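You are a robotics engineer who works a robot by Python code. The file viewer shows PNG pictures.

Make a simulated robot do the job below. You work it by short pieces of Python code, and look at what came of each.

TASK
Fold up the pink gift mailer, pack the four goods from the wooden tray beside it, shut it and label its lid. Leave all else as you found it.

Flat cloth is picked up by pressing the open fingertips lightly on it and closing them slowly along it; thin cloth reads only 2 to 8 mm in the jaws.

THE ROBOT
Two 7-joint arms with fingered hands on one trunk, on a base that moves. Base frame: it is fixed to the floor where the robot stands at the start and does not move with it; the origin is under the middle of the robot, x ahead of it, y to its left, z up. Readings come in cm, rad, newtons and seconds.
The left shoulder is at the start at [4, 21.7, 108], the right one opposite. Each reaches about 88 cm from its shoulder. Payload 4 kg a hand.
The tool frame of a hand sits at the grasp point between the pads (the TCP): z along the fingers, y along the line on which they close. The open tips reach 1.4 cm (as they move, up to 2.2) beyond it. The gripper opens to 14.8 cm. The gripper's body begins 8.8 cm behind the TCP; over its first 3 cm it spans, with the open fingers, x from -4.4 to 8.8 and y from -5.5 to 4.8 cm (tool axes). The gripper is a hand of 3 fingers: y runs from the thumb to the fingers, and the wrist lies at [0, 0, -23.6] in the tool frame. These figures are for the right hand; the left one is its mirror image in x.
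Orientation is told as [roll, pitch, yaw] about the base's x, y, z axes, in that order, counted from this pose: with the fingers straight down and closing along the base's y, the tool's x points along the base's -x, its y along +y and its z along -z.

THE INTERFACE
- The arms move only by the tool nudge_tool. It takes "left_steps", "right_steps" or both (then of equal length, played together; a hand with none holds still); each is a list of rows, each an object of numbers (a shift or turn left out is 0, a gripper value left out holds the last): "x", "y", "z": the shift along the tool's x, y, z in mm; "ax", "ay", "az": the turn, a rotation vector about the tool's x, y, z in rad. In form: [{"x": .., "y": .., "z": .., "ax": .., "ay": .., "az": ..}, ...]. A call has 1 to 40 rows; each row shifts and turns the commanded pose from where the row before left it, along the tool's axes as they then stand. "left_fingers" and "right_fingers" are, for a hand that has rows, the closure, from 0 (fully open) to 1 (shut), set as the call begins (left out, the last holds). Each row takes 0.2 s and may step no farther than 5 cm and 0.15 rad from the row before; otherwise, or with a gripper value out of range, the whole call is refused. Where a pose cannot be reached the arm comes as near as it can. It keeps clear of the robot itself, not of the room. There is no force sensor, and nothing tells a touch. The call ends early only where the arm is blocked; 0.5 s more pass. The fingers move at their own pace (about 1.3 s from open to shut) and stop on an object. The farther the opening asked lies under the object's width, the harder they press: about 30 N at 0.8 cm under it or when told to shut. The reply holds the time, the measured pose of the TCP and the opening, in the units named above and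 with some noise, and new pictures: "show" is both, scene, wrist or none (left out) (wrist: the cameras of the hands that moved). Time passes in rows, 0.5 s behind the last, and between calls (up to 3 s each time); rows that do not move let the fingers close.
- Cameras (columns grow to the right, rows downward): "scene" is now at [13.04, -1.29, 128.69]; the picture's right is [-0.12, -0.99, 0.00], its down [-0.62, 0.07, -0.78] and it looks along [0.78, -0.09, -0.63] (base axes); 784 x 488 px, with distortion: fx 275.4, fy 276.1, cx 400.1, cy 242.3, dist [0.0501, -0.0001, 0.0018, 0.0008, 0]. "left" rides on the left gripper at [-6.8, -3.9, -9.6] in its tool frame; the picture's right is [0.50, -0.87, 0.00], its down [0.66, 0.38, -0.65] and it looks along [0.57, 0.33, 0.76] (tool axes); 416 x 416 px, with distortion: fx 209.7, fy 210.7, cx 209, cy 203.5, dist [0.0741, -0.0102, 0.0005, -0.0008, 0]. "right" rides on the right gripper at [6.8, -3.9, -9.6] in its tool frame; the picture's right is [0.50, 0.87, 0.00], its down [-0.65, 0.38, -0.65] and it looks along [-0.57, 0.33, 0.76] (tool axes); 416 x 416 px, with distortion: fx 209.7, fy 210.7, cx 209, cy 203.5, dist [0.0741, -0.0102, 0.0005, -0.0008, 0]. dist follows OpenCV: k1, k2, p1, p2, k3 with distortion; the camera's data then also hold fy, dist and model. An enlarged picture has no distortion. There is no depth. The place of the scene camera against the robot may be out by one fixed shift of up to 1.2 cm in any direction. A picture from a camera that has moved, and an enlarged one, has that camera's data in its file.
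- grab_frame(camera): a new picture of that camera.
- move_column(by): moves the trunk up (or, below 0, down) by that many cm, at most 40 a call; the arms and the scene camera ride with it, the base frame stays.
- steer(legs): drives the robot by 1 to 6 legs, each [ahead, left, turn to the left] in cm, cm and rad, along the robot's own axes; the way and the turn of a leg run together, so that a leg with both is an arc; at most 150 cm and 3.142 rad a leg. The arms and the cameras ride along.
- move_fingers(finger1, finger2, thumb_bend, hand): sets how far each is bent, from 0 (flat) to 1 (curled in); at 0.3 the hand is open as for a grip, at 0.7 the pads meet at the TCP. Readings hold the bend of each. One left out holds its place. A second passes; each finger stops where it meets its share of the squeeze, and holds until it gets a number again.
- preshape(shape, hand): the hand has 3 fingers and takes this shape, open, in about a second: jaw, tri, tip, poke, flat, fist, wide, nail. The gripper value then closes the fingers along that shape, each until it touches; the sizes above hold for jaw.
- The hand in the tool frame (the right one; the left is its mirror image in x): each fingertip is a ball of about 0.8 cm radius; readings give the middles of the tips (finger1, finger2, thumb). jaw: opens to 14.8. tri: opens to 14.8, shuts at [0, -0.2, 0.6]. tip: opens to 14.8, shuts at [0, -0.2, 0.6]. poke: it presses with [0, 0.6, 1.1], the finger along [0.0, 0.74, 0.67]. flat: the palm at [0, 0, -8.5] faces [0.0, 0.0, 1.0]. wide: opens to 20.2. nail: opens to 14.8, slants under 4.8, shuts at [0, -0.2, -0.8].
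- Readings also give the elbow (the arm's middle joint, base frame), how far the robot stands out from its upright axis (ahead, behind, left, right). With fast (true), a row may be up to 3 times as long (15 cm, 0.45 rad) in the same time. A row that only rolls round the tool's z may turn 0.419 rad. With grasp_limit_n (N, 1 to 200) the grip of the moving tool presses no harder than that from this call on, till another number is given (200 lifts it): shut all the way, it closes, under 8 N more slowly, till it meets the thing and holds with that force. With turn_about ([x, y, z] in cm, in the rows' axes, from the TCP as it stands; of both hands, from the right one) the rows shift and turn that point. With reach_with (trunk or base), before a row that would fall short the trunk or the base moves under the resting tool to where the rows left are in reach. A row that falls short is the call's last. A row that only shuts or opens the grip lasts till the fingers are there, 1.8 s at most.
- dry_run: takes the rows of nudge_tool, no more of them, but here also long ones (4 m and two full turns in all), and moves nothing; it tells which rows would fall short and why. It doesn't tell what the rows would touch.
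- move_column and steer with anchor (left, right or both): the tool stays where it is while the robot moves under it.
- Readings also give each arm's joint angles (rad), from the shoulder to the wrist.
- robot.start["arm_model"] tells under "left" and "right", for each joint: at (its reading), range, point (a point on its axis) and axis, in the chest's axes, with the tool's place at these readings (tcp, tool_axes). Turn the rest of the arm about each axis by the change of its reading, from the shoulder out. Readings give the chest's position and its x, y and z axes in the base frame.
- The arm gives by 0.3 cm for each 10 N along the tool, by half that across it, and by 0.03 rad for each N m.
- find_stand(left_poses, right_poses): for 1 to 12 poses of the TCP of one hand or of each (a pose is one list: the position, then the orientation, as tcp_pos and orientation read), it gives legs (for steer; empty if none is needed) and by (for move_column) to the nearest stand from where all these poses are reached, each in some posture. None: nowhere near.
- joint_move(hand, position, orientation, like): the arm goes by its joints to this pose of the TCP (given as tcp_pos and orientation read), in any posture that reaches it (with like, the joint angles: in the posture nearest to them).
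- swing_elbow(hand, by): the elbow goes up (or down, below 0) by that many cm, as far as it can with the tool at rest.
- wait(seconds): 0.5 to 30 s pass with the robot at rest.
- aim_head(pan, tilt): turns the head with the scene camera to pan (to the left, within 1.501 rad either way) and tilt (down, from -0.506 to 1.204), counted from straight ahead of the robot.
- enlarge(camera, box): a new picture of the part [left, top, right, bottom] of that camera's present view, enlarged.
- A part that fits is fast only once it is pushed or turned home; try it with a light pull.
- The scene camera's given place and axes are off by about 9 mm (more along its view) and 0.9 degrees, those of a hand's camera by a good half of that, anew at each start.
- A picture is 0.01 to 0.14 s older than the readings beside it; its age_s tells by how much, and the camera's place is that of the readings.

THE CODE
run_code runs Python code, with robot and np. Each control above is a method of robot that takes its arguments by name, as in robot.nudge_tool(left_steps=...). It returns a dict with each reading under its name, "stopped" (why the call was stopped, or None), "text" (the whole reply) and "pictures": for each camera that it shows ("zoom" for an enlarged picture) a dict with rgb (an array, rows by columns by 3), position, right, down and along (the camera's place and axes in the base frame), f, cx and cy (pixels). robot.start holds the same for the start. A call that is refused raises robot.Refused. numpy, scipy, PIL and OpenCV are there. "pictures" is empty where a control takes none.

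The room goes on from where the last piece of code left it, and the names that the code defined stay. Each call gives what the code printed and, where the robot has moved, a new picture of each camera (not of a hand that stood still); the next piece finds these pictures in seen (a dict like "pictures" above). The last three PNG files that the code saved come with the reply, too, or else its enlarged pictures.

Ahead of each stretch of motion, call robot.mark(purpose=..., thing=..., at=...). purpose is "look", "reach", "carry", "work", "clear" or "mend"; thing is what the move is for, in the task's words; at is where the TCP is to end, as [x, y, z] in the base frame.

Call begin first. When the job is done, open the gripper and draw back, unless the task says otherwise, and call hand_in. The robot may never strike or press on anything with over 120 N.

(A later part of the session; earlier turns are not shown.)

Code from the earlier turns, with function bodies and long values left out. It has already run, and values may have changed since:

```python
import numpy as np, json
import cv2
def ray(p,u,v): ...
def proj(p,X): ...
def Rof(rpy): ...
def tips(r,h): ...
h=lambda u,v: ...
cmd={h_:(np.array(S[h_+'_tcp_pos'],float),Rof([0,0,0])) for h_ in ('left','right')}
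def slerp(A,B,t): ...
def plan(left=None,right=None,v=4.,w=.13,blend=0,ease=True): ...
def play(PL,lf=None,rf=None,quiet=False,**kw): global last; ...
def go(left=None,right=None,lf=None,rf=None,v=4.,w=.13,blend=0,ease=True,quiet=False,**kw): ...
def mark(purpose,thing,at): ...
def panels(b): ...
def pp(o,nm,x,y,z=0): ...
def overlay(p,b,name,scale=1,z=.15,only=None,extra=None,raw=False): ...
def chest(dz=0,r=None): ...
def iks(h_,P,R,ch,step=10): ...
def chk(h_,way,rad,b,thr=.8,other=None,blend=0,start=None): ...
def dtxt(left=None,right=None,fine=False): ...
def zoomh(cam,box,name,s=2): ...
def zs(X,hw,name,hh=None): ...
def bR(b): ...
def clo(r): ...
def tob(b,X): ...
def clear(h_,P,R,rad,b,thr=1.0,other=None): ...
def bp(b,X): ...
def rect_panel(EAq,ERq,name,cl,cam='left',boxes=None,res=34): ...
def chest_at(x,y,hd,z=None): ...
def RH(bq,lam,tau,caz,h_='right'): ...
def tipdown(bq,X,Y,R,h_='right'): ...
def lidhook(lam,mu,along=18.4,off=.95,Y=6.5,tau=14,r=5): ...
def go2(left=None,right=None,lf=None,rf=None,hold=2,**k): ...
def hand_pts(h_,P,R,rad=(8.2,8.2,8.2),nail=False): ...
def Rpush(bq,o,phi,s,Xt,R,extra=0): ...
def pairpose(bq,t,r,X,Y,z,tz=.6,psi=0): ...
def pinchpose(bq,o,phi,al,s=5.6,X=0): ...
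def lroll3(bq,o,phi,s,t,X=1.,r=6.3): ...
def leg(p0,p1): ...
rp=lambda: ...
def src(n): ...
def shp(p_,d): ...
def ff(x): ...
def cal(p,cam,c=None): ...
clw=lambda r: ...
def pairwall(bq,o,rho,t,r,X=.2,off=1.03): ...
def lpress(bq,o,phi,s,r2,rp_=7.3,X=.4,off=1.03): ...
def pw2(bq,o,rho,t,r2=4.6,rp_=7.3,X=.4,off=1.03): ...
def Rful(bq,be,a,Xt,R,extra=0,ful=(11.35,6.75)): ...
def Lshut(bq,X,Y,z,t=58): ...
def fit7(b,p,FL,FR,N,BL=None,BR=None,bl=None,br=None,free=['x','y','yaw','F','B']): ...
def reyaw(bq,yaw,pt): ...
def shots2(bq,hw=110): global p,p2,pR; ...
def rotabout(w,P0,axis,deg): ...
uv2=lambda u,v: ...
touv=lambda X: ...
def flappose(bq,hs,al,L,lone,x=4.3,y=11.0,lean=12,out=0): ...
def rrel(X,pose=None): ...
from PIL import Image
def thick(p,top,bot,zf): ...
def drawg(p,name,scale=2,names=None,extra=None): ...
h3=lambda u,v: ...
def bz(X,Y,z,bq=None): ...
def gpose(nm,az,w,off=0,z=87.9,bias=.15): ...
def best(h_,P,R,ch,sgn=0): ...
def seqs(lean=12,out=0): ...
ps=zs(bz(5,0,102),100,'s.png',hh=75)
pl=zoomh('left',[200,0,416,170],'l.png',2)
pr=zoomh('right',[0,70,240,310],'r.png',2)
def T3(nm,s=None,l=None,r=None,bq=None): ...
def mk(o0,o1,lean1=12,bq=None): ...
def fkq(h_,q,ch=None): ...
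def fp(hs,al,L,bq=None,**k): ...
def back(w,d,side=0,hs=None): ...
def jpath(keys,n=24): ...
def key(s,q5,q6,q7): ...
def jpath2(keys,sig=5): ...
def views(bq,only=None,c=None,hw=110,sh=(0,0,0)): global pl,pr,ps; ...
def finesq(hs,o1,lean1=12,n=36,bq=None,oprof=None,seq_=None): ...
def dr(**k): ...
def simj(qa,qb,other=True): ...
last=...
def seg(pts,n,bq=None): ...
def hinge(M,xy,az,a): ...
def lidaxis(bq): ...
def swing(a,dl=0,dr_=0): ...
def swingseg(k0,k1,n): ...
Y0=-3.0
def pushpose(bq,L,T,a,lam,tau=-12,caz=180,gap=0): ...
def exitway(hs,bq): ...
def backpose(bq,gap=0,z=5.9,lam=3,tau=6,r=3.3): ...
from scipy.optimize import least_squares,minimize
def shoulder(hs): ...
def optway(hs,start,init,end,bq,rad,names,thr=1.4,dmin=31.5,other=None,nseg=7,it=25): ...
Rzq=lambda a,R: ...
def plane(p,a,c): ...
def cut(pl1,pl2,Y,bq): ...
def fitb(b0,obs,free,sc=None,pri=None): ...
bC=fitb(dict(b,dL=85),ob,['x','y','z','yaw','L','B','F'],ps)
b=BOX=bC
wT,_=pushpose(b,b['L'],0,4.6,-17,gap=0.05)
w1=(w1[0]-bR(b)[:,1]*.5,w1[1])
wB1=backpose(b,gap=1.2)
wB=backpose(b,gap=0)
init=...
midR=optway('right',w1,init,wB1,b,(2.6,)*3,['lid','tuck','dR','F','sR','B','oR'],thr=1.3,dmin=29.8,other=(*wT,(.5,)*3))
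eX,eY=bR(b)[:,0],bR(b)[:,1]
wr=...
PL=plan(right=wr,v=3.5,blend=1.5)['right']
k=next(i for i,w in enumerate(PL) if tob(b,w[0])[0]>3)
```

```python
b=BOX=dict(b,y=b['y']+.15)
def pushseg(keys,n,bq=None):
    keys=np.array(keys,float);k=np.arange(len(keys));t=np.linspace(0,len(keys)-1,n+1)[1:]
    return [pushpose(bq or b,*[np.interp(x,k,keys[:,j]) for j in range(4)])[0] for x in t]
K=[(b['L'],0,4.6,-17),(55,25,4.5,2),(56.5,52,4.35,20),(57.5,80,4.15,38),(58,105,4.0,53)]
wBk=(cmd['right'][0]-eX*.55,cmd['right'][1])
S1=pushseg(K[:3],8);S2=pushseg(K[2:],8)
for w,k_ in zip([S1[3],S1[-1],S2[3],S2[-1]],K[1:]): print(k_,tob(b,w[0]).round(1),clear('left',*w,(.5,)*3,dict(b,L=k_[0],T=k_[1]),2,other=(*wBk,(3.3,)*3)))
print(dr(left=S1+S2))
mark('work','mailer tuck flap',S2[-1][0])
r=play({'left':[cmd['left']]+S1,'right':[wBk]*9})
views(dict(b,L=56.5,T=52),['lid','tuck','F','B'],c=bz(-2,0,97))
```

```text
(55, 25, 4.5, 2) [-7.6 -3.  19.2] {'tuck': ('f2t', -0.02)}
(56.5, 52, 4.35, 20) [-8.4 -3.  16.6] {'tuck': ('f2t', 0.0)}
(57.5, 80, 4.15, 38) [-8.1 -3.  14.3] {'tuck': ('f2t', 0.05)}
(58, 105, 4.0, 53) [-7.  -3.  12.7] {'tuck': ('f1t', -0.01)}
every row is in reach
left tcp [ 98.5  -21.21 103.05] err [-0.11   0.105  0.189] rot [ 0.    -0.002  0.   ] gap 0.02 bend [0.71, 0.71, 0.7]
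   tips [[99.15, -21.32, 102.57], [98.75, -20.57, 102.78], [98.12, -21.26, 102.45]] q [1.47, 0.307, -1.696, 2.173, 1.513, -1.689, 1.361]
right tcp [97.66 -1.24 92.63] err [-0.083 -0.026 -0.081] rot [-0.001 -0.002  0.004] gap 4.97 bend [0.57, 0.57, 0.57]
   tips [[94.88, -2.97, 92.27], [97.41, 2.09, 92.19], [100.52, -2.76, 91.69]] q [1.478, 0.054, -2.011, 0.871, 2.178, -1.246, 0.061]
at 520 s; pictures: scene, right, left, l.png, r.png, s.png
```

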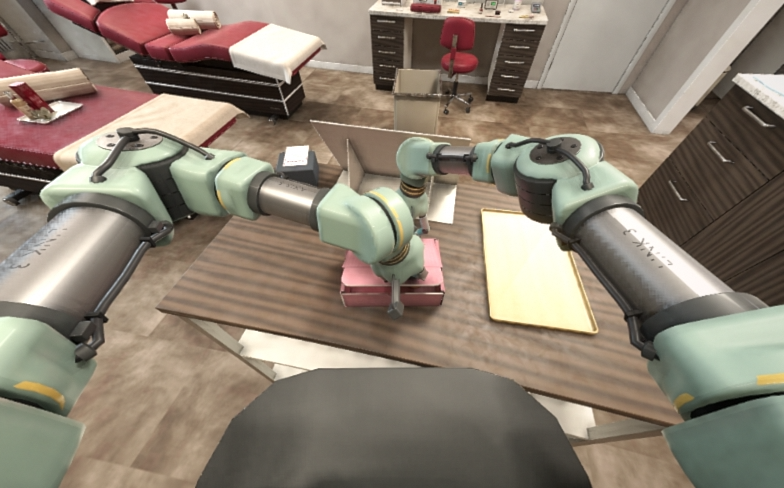

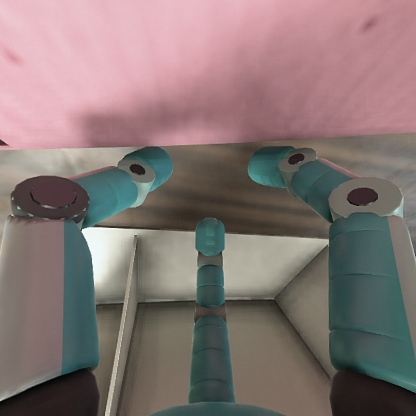

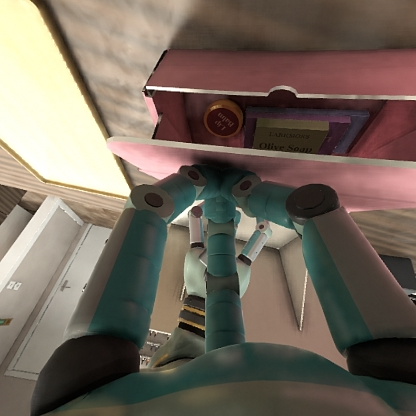

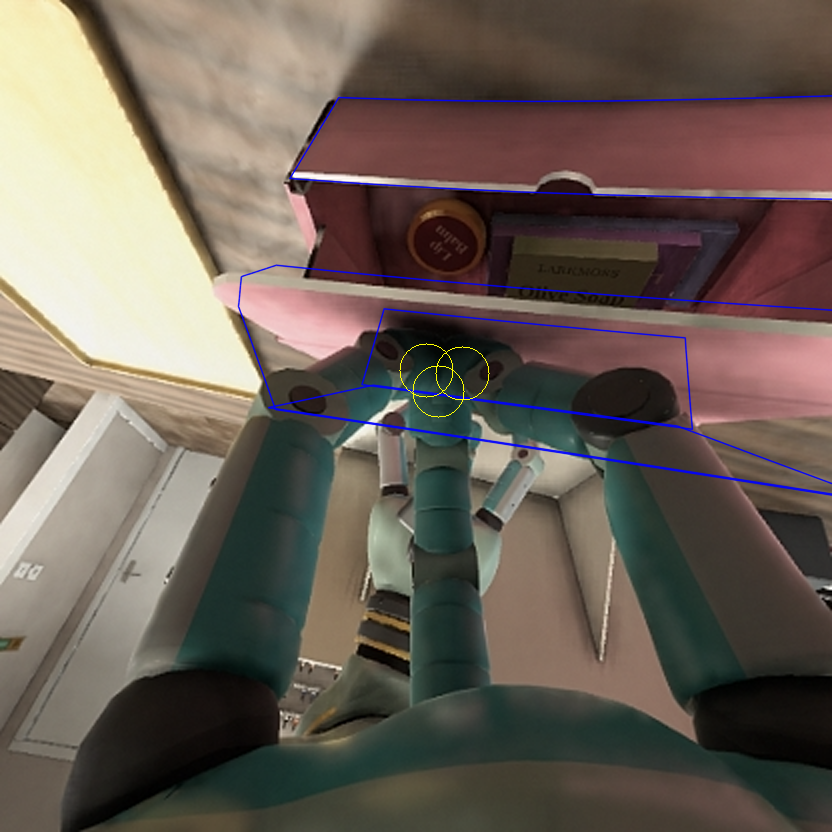

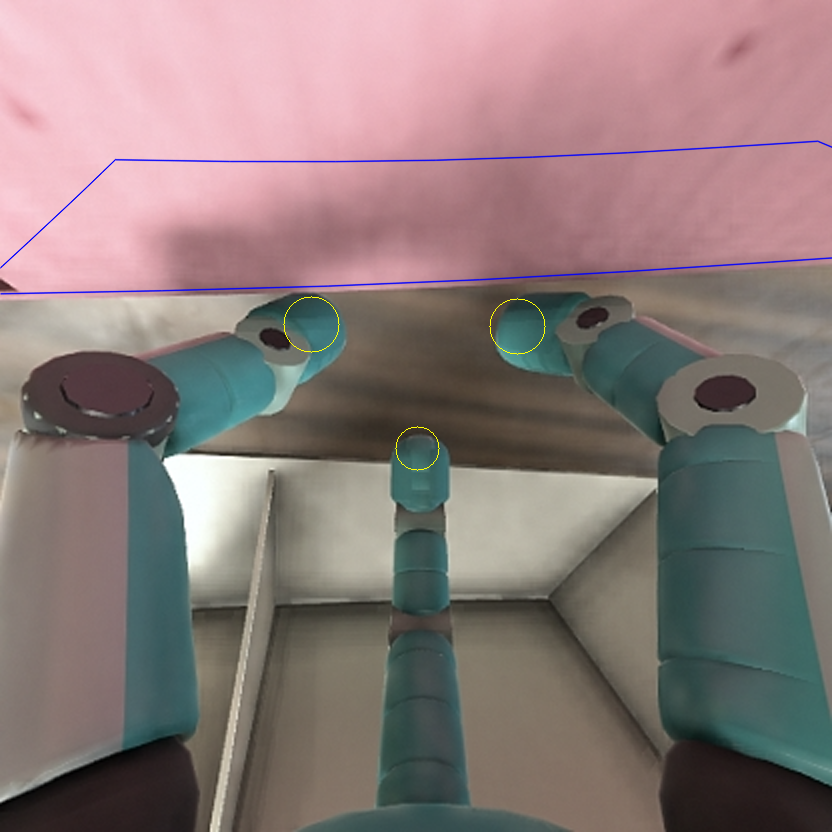

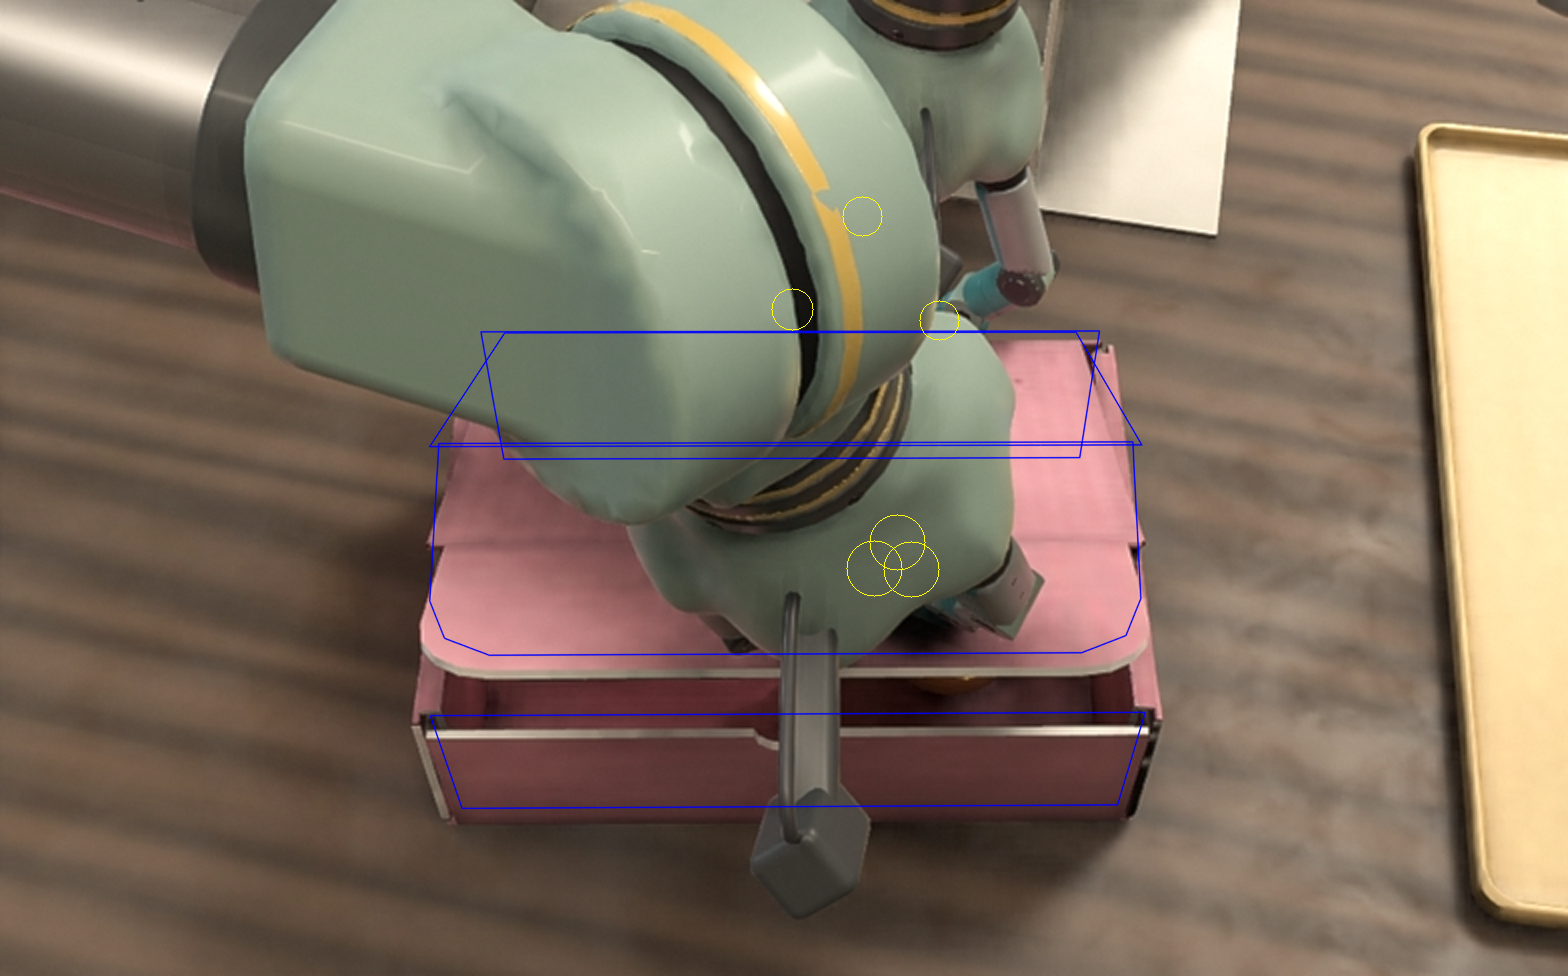

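```python
ob=[(ps,'F',7.1,-11.4,h(425,733),0),(ps,'F',7.1,11.4,h(1150,730),0),(ps,'B',7.3,-11.4,h(1100,340),0),(ps,'lid',14.88,10.55,h(428,545),0),(ps,'lid',14.88,-10.55,h(1145,545),0),(ps,'tuck',6.45,0,h(785,675),0),
    (pl,'F',7.1,11.4,h(290,180),0),(pl,'F',7.1,0,h(566,190),0),(pl,'tuck',6.45,-8.4,h(250,278),0)]
bD=fitb(dict(b,L=68,T=8),ob,['x','y','yaw','L','T','B','F'],ps)
o=panels(bD);print([tob(bD,pp(o,*a)).round(2).tolist() for a in [('lid',0,0,0),('lid',14.88,0,0),('tuck',6.45,0,0),('F',7.1,0,0)]])
M=o['tuck'][0];print('tcp in tuck',(M[:3,:3].T@(np.array(last['left_tcp_pos'])-M[:3,3])).round(2),tob(bD,last['left_tcp_pos']))
overlay(pl,bD,'l.png',2,only=['lid','tuck','F','dL','dR'])
```

```text
{'x': 95.02, 'y': -12.79, 'yaw': 92.33, 'L': 68.06, 'T': 3.44, 'B': 86.58, 'F': 86.61} cam [-0.25 -0.57] res [2.6, 0.1, -2.4, 0.5, -0.4, -0.7, 4.5, -0.2, -4.6, -0.7, -0.0, 0.7, 2.2, -1.4, 2.3, 1.3, -3.0, -0.0]
[[8.12, -0.0, 7.29], [-5.33, -0.0, 13.66], [-11.31, -0.0, 16.07], [-8.1, 0.0, 7.09]]
tcp in tuck [ 4.17 -3.13 -1.74] [-8.55 -3.13 16.84]
at 520 s; pictures: l.png
```

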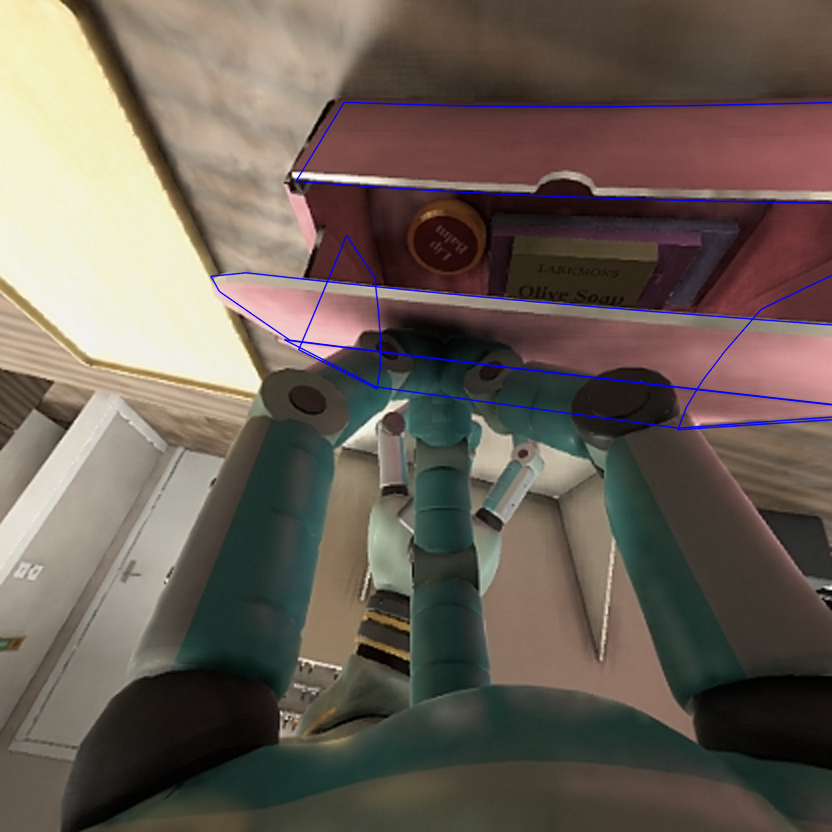

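```python
b=BOX=dict(bD,dL=86,dR=86)
def edgepose(bq,L,T,lam,tau=5,gap=0,rad=0):
    bb=dict(bq,L=L,T=T);o=panels(bb);E_=pp(o,'tuck',6.45,Y0,0);Hh=pp(o,'lid',0,Y0,0);u=(Hh-E_)/np.linalg.norm(Hh-E_);R=RH(bq,lam,tau,180,'left')
    return (E_+u*rad-R[:,2]*(1.2+gap),R)
wE=edgepose(b,b['L']-1,3,50,gap=.9)
wm=(pp(panels(b),'tuck',6.2,Y0,-2.3),slerp(cmd['left'][1],wE[1],.55))
print(tob(b,wm[0]),tob(b,wE[0]),chk('left',[wm,wE],(.5,)*3,b,1.5,other=(*cmd['right'],(3.3,)*3),blend=1))
KA=[(68,3,50),(68,20,50),(66,40,50),(62,65,52),(58,95,55)]
print(dr(left=[wm,wE]+[edgepose(b,*k) for k in KA]),[float(round(iks('left',*edgepose(b,*k),chest(),300)[0],1)) for k in KA])
for k_ in KA: print(k_,tob(b,edgepose(b,*k_)[0]).round(1),clear('left',*edgepose(b,*k_),(.5,)*3,dict(b,L=k_[0],T=k_[1]),2))
mark('mend','mailer tuck flap',wE[0])
r=go(left=[wm,wE],v=2,blend=1)
views(b,['lid','tuck','F','B'],c=bz(-2,0,97))
```

```text
[-10.22  -3.    18.11] [-12.74  -3.18  17.8 ] {'tuck': ('f2t', 0.07, 0, [98.6, -21.6, 103.1])}
every row is in reach [33.6, 34.2, 35.0, 36.4, 38.5]
(68, 3, 50) [-12.2  -3.1  16.9] {'tuck': ('f0t', -0.34)}
(68, 20, 50) [-12.7  -3.1  15. ] {'tuck': ('f0t', -0.34)}
(66, 40, 50) [-12.3  -3.1  13.5] {'tuck': ('f0t', -0.34)}
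(62, 65, 52) [-10.9  -3.1  12.2] {'tuck': ('f0t', -0.34)}
(58, 95, 55) [-8.3 -3.1 11. ] {'tuck': ('f1t', -0.39)}
left tcp [ 98.8  -25.29 104.  ] err [ 0.08   0.104 -0.009] rot [ 0.002 -0.001  0.001] gap 0.02 bend [0.71, 0.71, 0.7]
   tips [[99.28, -25.02, 103.4], [98.9, -24.56, 104.04], [98.27, -25.14, 103.55]] q [1.73, -0.293, -2.192, 2.286, 1.738, -2.276, 2.524]
at 522 s; pictures: scene, left, l.png, r.png, s.png
```

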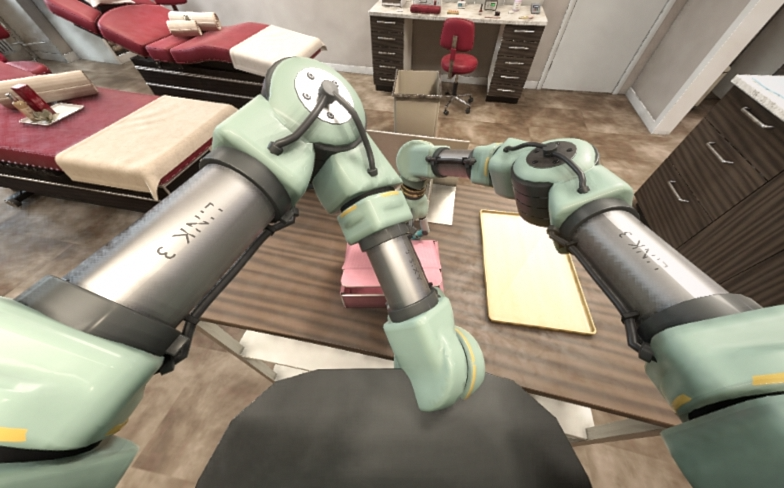

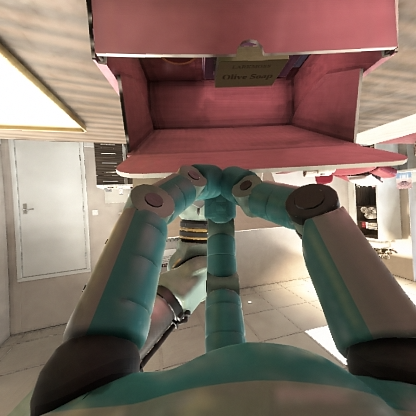

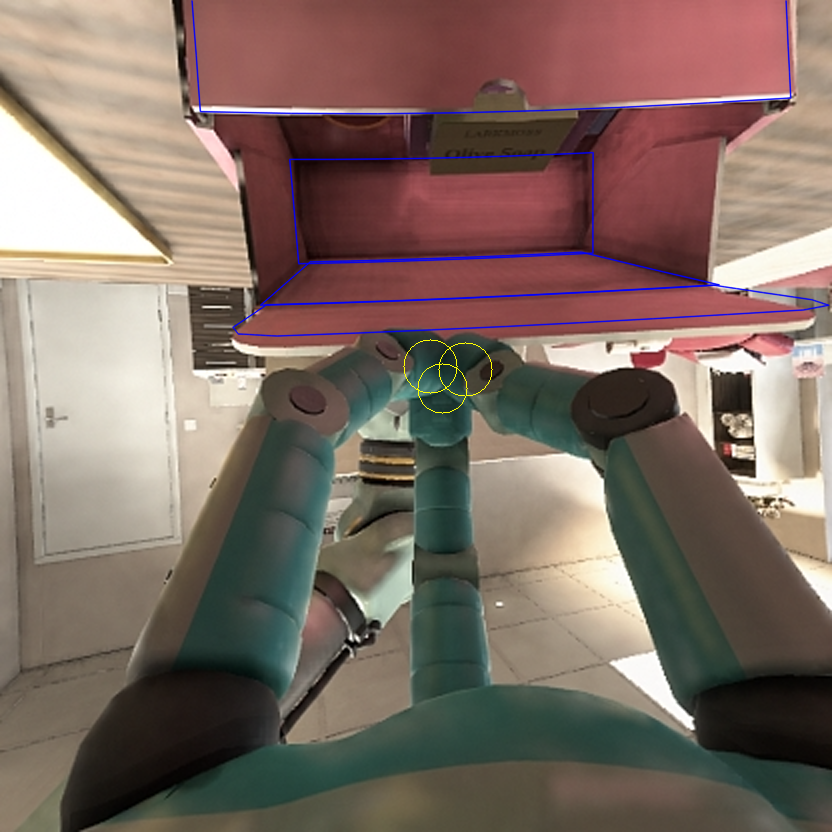

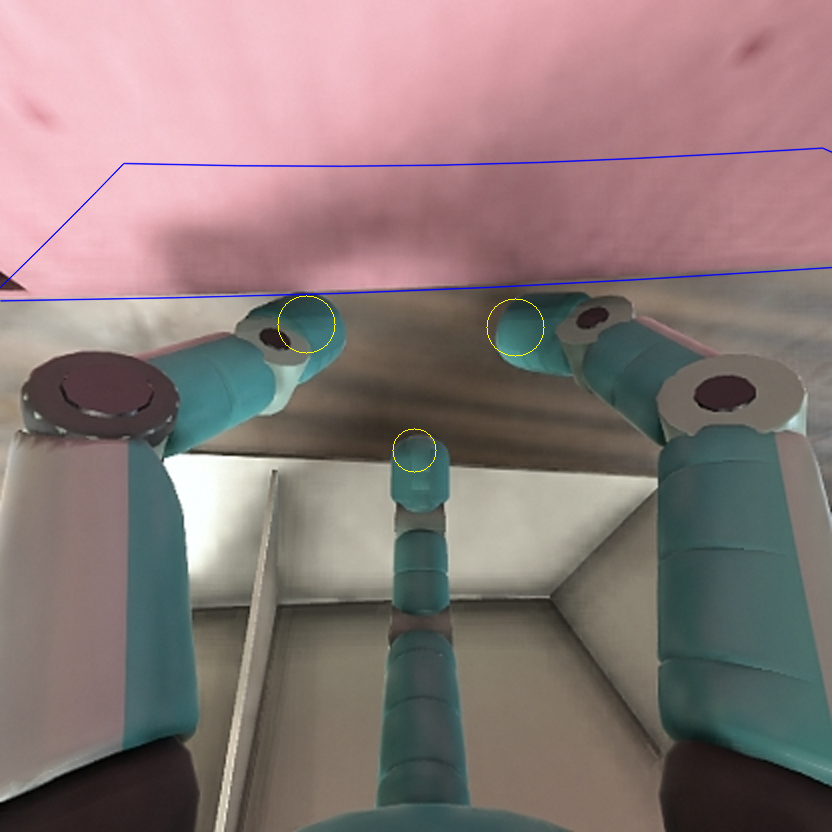

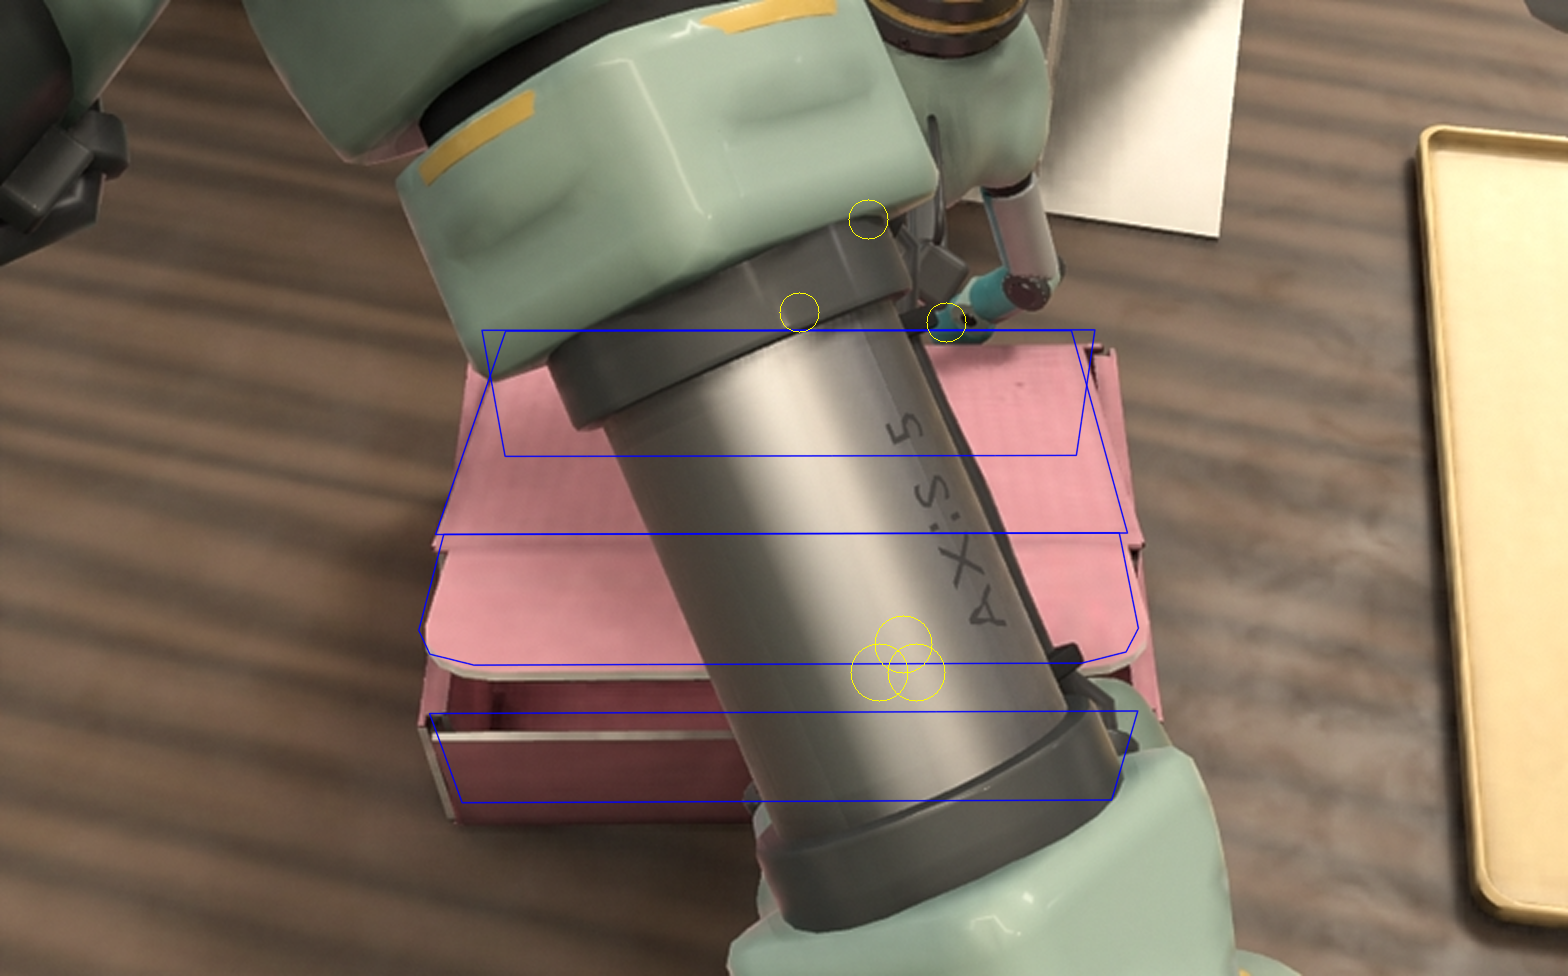

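```python
pz=zoomh('left',[80,20,416,220],'l.png',3)
ps=zs(bz(-2,0,97),90,'s.png');Image.fromarray(cv2.resize(ps['rgb'],None,fx=2,fy=2,interpolation=cv2.INTER_CUBIC)).save('s.png')
print(last['left_elbow'],last['right_elbow'])
```

```text
[87.67, -25.87, 135.47] [116.75, -22.61, 126.75]
at 522 s; pictures: l.png, s.png
```

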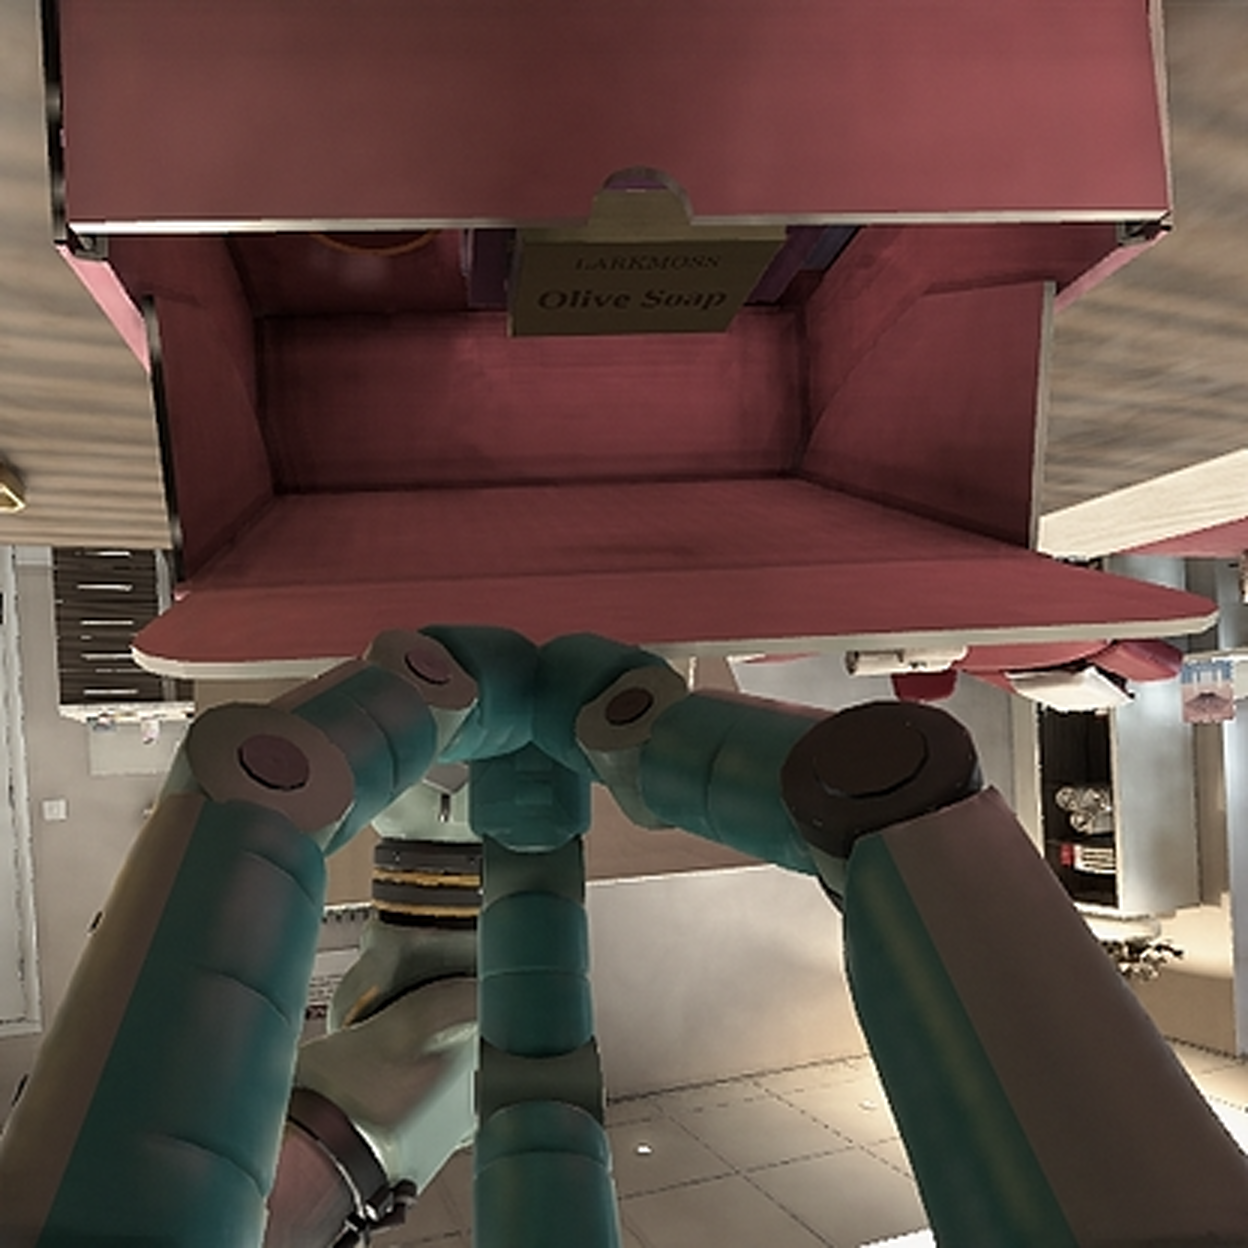

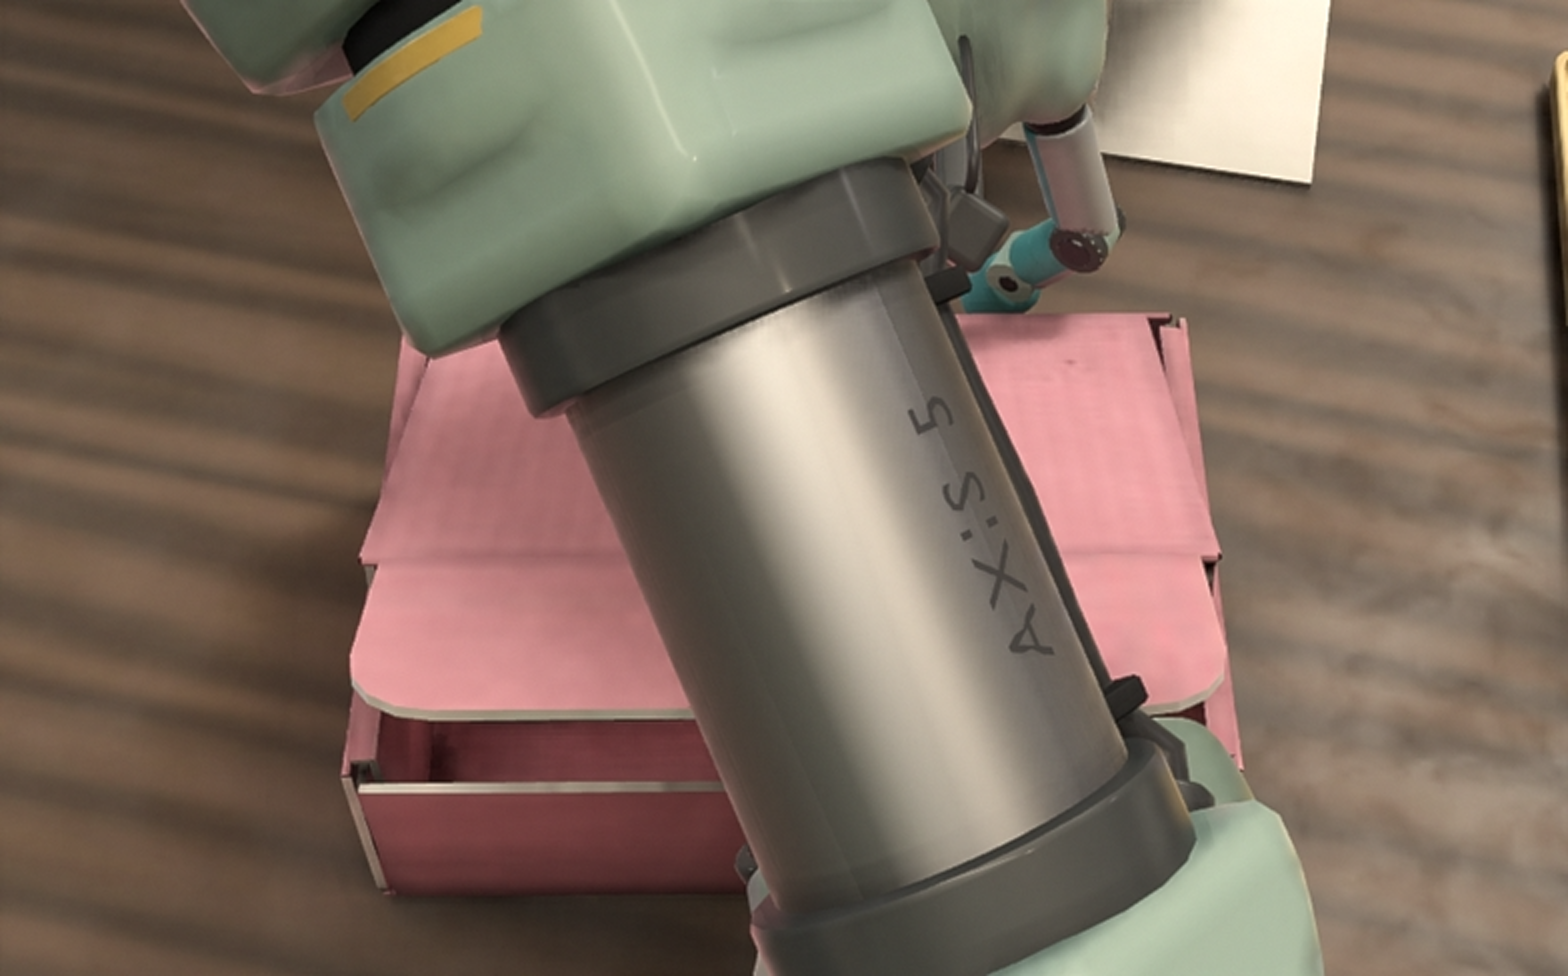

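```python
def fitl(b0,pts,lines,free,sc=None,pri=None):
    """pts as in fitb; lines: (p,panel,a,z,uv) - the pixel lies on the line at distance a from the panel's crease"""
    pri=dict(dict(F=(86.5,.7),B=(87,.7),z=(86.2,10)),**(pri or {}))
    def f(x):
        bb=dict(b0,**dict(zip(free,x)));o=panels(bb);res=[]
        sh=lambda p_:dict(p_,position=p_['position']+x[-2]*np.array(p_['right'])+x[-1]*np.array(p_['down'])) if p_ is sc else p_
        for p_,nm,a,c,uv,zz in pts: res+=list(proj(sh(p_),pp(o,nm,a,c,zz))[0]-uv)
        for p_,nm,a,zz,uv in lines:
            o_,d=ray(sh(p_),*uv);A_,B_=pp(o,nm,a,-5,zz),pp(o,nm,a,5,zz);n=np.cross(B_-A_,d);n/=np.linalg.norm(n)
            res.append(((A_+B_)/2-o_)@n/np.linalg.norm((A_+B_)/2-o_)*p_['f'])
        return np.r_[res,[(bb[k]-pri[k][0])*pri[k][1] for k in pri if k in free],x[-2:]*2]
    s=least_squares(f,[b0[k] for k in free]+[0,0]);bb=dict(b0,**{k:float(v) for k,v in zip(free,s.x)})
    print({k:round(bb[k],2) for k in free},'cam',s.x[-2:].round(2),'res',np.round(s.fun[:2*len(pts)+len(lines)],1).tolist());return bb
pts=[(pz,'F',7.1,11.4,h3(68,226),0),(pz,'F',7.1,-11.4,h3(1168,217),0),(ps,'F',7.1,-11.4,h(358,789),0),(ps,'B',7.3,-11.4,h(1171,316),0),(ps,'lid',14.88,10.55,h(361,559),-.15),(ps,'lid',14.88,-10.55,h(1221,558),-.15)]
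lines=[(pz,'lid',14.88,.15,h3(300,582)),(pz,'lid',14.88,.15,h3(900,562)),(pz,'tuck',6.45,.15,h3(250,660)),(pz,'tuck',6.45,.15,h3(900,630)),(pz,'lid',.15,.15,h3(300,492)),(pz,'lid',.15,.15,h3(770,476)),(ps,'tuck',6.45,-.15,h(450,711)),(ps,'tuck',6.45,-.15,h(680,710))]
bE=fitl(b,pts,lines,['x','y','z','yaw','L','T','B','F'],ps)
o=panels(bE);E_=pp(o,'tuck',6.45,Y0,0);R=Rof(last['left_orientation']);print('edge in tool',R.T@(E_-np.array(last['left_tcp_pos'])))
```

```text
{'x': 95.2, 'y': -13.11, 'z': 86.31, 'yaw': 92.2, 'L': 66.31, 'T': 2.24, 'B': 87.71, 'F': 87.72} cam [-0.07 -0.46] res [-0.2, -0.9, 0.3, -1.6, 1.5, -1.5, -0.3, 0.3, 2.8, -0.5, -4.0, -0.3, -0.4, 0.6, -0.7, -1.0, -1.4, -1.8, 0.7, 1.1]
edge in tool [-0.3   -0.159  1.594]
at 522 s; pictures: none, as the robot has not moved
```

```python
b=BOX=bE
def edgepose(bq,L,T,lam,rad=0,tau=5,gap=0):
    bb=dict(bq,L=L,T=T);o=panels(bb);E_=pp(o,'tuck',6.45,Y0,0);Hh=pp(o,'lid',0,Y0,0);u=(Hh-E_)/np.linalg.norm(Hh-E_);R=RH(bq,lam,tau,180,'left')
    return (E_+u*rad-R@np.array([.1,.06,1.2+gap]),R)
def edgeseg(keys,n):
    keys=np.array(keys,float);k=np.arange(len(keys));return [edgepose(b,*[np.interp(x,k,keys[:,j]) for j in range(4)]) for x in np.linspace(0,len(keys)-1,n+1)[1:]]
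KA=[(66.3,2,50,0),(66.8,5,50,.35),(68,14,50,.75),(68.5,28,50,.8)]
w0=edgepose(b,66.3,2,50,0,gap=.25);w0=(w0[0]-[0,0,.05],w0[1])
S=[w0,edgepose(b,*KA[0])]+edgeseg(KA,7);print(dr(left=S))
mark('work','mailer tuck flap',S[-1][0])
r=play({'left':S,'right':[cmd['right']]*len(S)})
print(last['left_fingertips'],last['right_fingertips'])
views(dict(b,L=68.5,T=28),['lid','tuck','F','B'],c=bz(-2,0,97),hw=90)
```

```text
every row is in reach
left tcp [ 98.87 -25.61  99.78] err [ 0.096 -0.332  0.18 ] rot [-0.006  0.001 -0.005] gap 0.02 bend [0.71, 0.71, 0.7]
   tips [[99.4, -25.46, 99.18], [98.86, -24.88, 99.77], [98.34, -25.46, 99.33]] q [1.585, -0.272, -2.241, 2.229, 1.686, -2.365, 2.534]
right tcp [97.68 -1.02 92.94] err [-0.063  0.194  0.229] rot [ 0.002 -0.002  0.006] gap 4.82 bend [0.57, 0.57, 0.57]
   tips [[94.8, -2.72, 92.55], [97.42, 2.31, 92.51], [100.37, -2.43, 92.03]] q [1.48, 0.047, -2.023, 0.85, 2.197, -1.244, 0.04]
[[-0.61, 0.31, 0.44], [0.37, 0.29, 0.56], [0.04, -0.54, 0.46]] [[2.82, 1.73, 0.61], [-2.85, 1.68, 0.62], [0.03, -3.12, 0.55]]
at 524 s; pictures: scene, left, l.png, r.png, s.png
```

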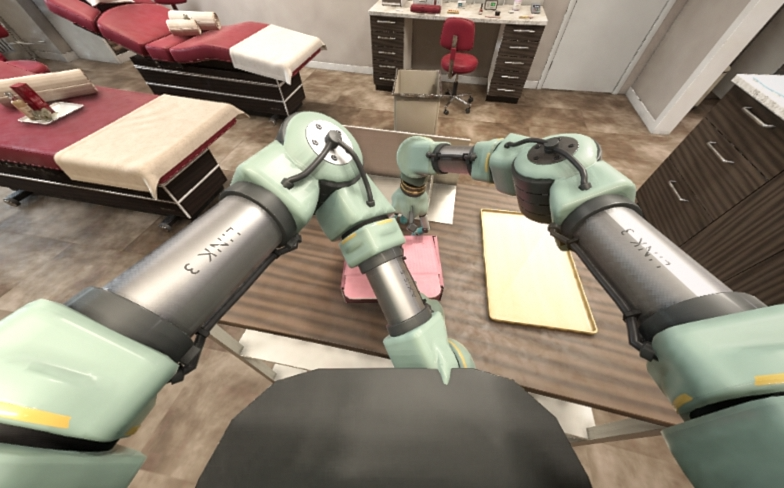

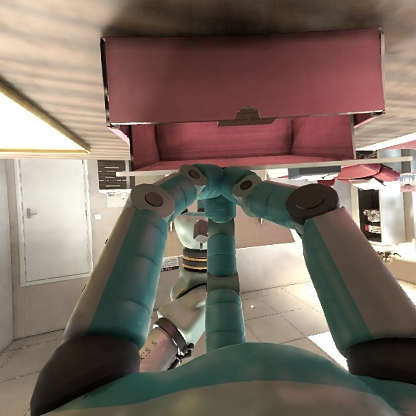

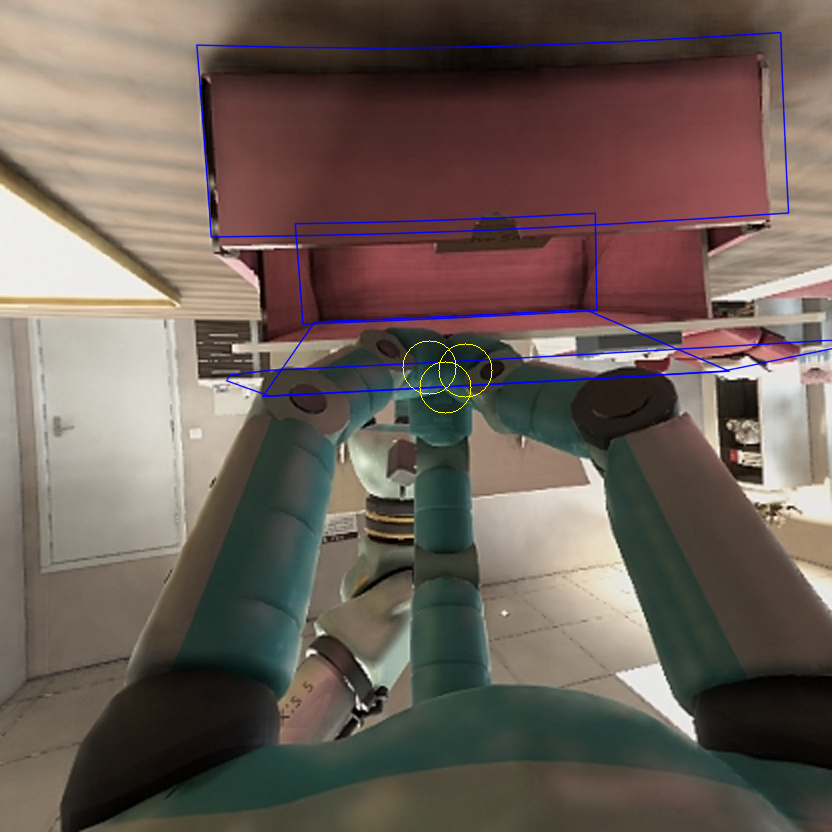

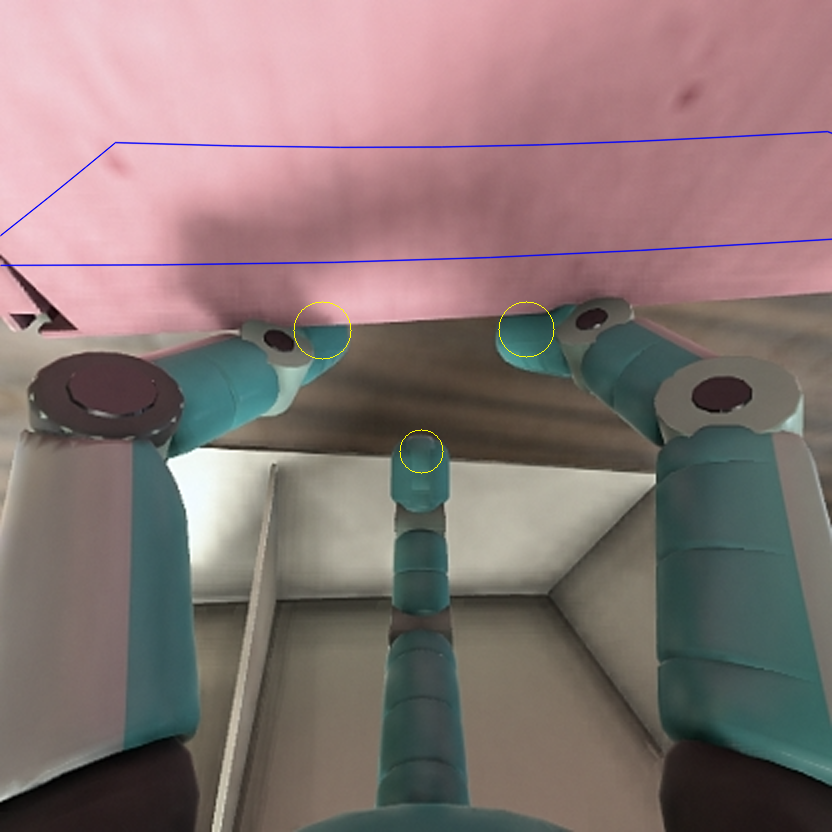

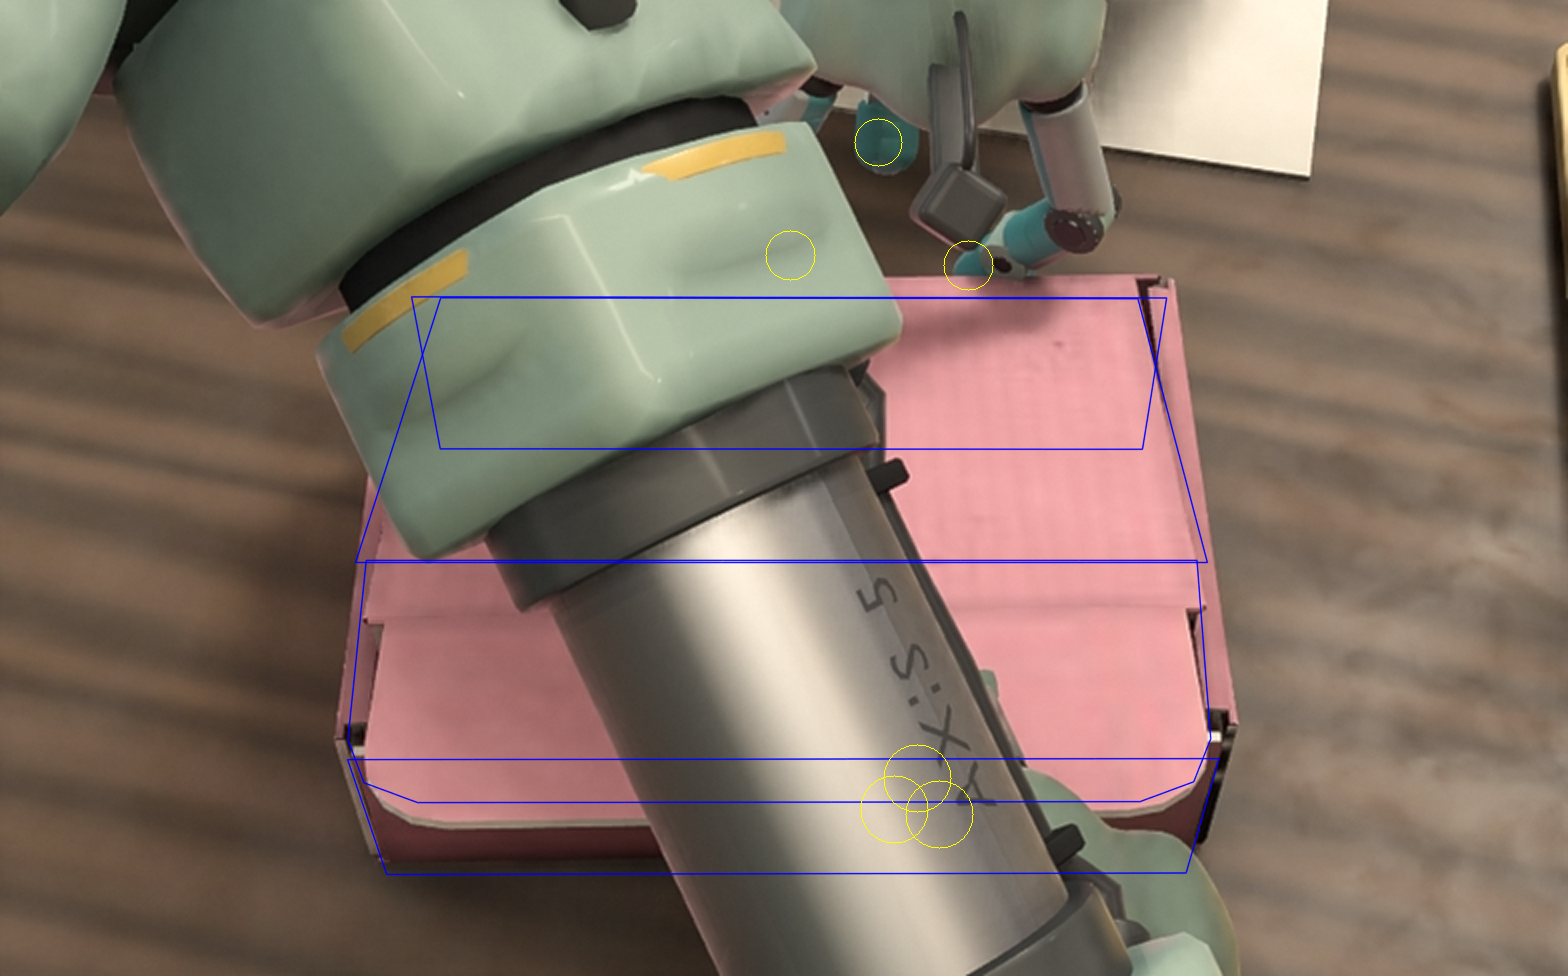

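```python
pts=[(pl,'F',7.1,11.4,h(217,247),0),(pl,'F',7.1,-11.4,h(768,217),0),(pl,'F',0,11.4,h(210,75),-.15),(pl,'F',0,-11.4,h(762,55),-.15),(ps,'F',7.1,-11.4,h(346,750),0),(ps,'F',7.1,11.4,h(1222,738),0),(ps,'B',7.3,-11.4,h(1160,277),0),(ps,'lid',14.88,10.55,h(364,620),-.15),(ps,'lid',14.88,-10.55,h(1205,607),-.15),(pr,'B',7.3,-11.4,h(40,334),-.15)]
lines=[(pl,'tuck',6.45,0,h(290,346)),(pl,'tuck',6.45,0,h(680,326)),(ps,'tuck',6.45,-.15,h(450,823)),(ps,'tuck',6.45,-.15,h(640,821)),(pr,'B',7.3,-.15,h(420,319)),(pr,'B',7.3,-.15,h(700,300))]
bF=fitl(dict(b,L=78),pts,lines,['x','y','z','yaw','L','T','B','F'],ps)
o=panels(bF);E_=pp(o,'tuck',6.45,Y0,0);R=Rof(last['left_orientation']);print('edge in tool',R.T@(E_-np.array(last['left_tcp_pos'])),'cmd',cmd['left'][1].T@(E_-cmd['left'][0]))
print([tob(bF,pp(o,*a)).round(2).tolist() for a in [('lid',0,0,0),('lid',14.88,0,0),('tuck',6.45,0,0),('F',7.1,0,0)]],[tob(bF,x).round(2).tolist() for x in tips(last,'right')])
```

```text
{'x': 95.01, 'y': -11.73, 'z': 86.31, 'yaw': 93.18, 'L': 75.42, 'T': 5.13, 'B': 90.37, 'F': 85.04} cam [-0.09 -0.41] res [2.9, -0.1, 1.8, 1.4, 1.0, -1.6, -0.9, -1.9, 4.2, 0.7, -2.2, -0.2, -1.8, -0.3, 3.4, -0.7, -3.8, -0.3, -2.1, 1.4, -0.4, -0.1, 0.6, 0.0, 0.3, 0.3]
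edge in tool [-0.503 -0.247  1.668] cmd [-0.604 -0.244  1.286]
[[7.63, 0.0, 7.3], [-6.79, 0.0, 10.95], [-13.16, 0.0, 11.97], [-8.29, -0.0, 7.07]] [[9.01, -0.3, 6.24], [13.88, -3.19, 6.2], [8.99, -5.87, 5.73]]
at 524 s; pictures: none, as the robot has not moved
```

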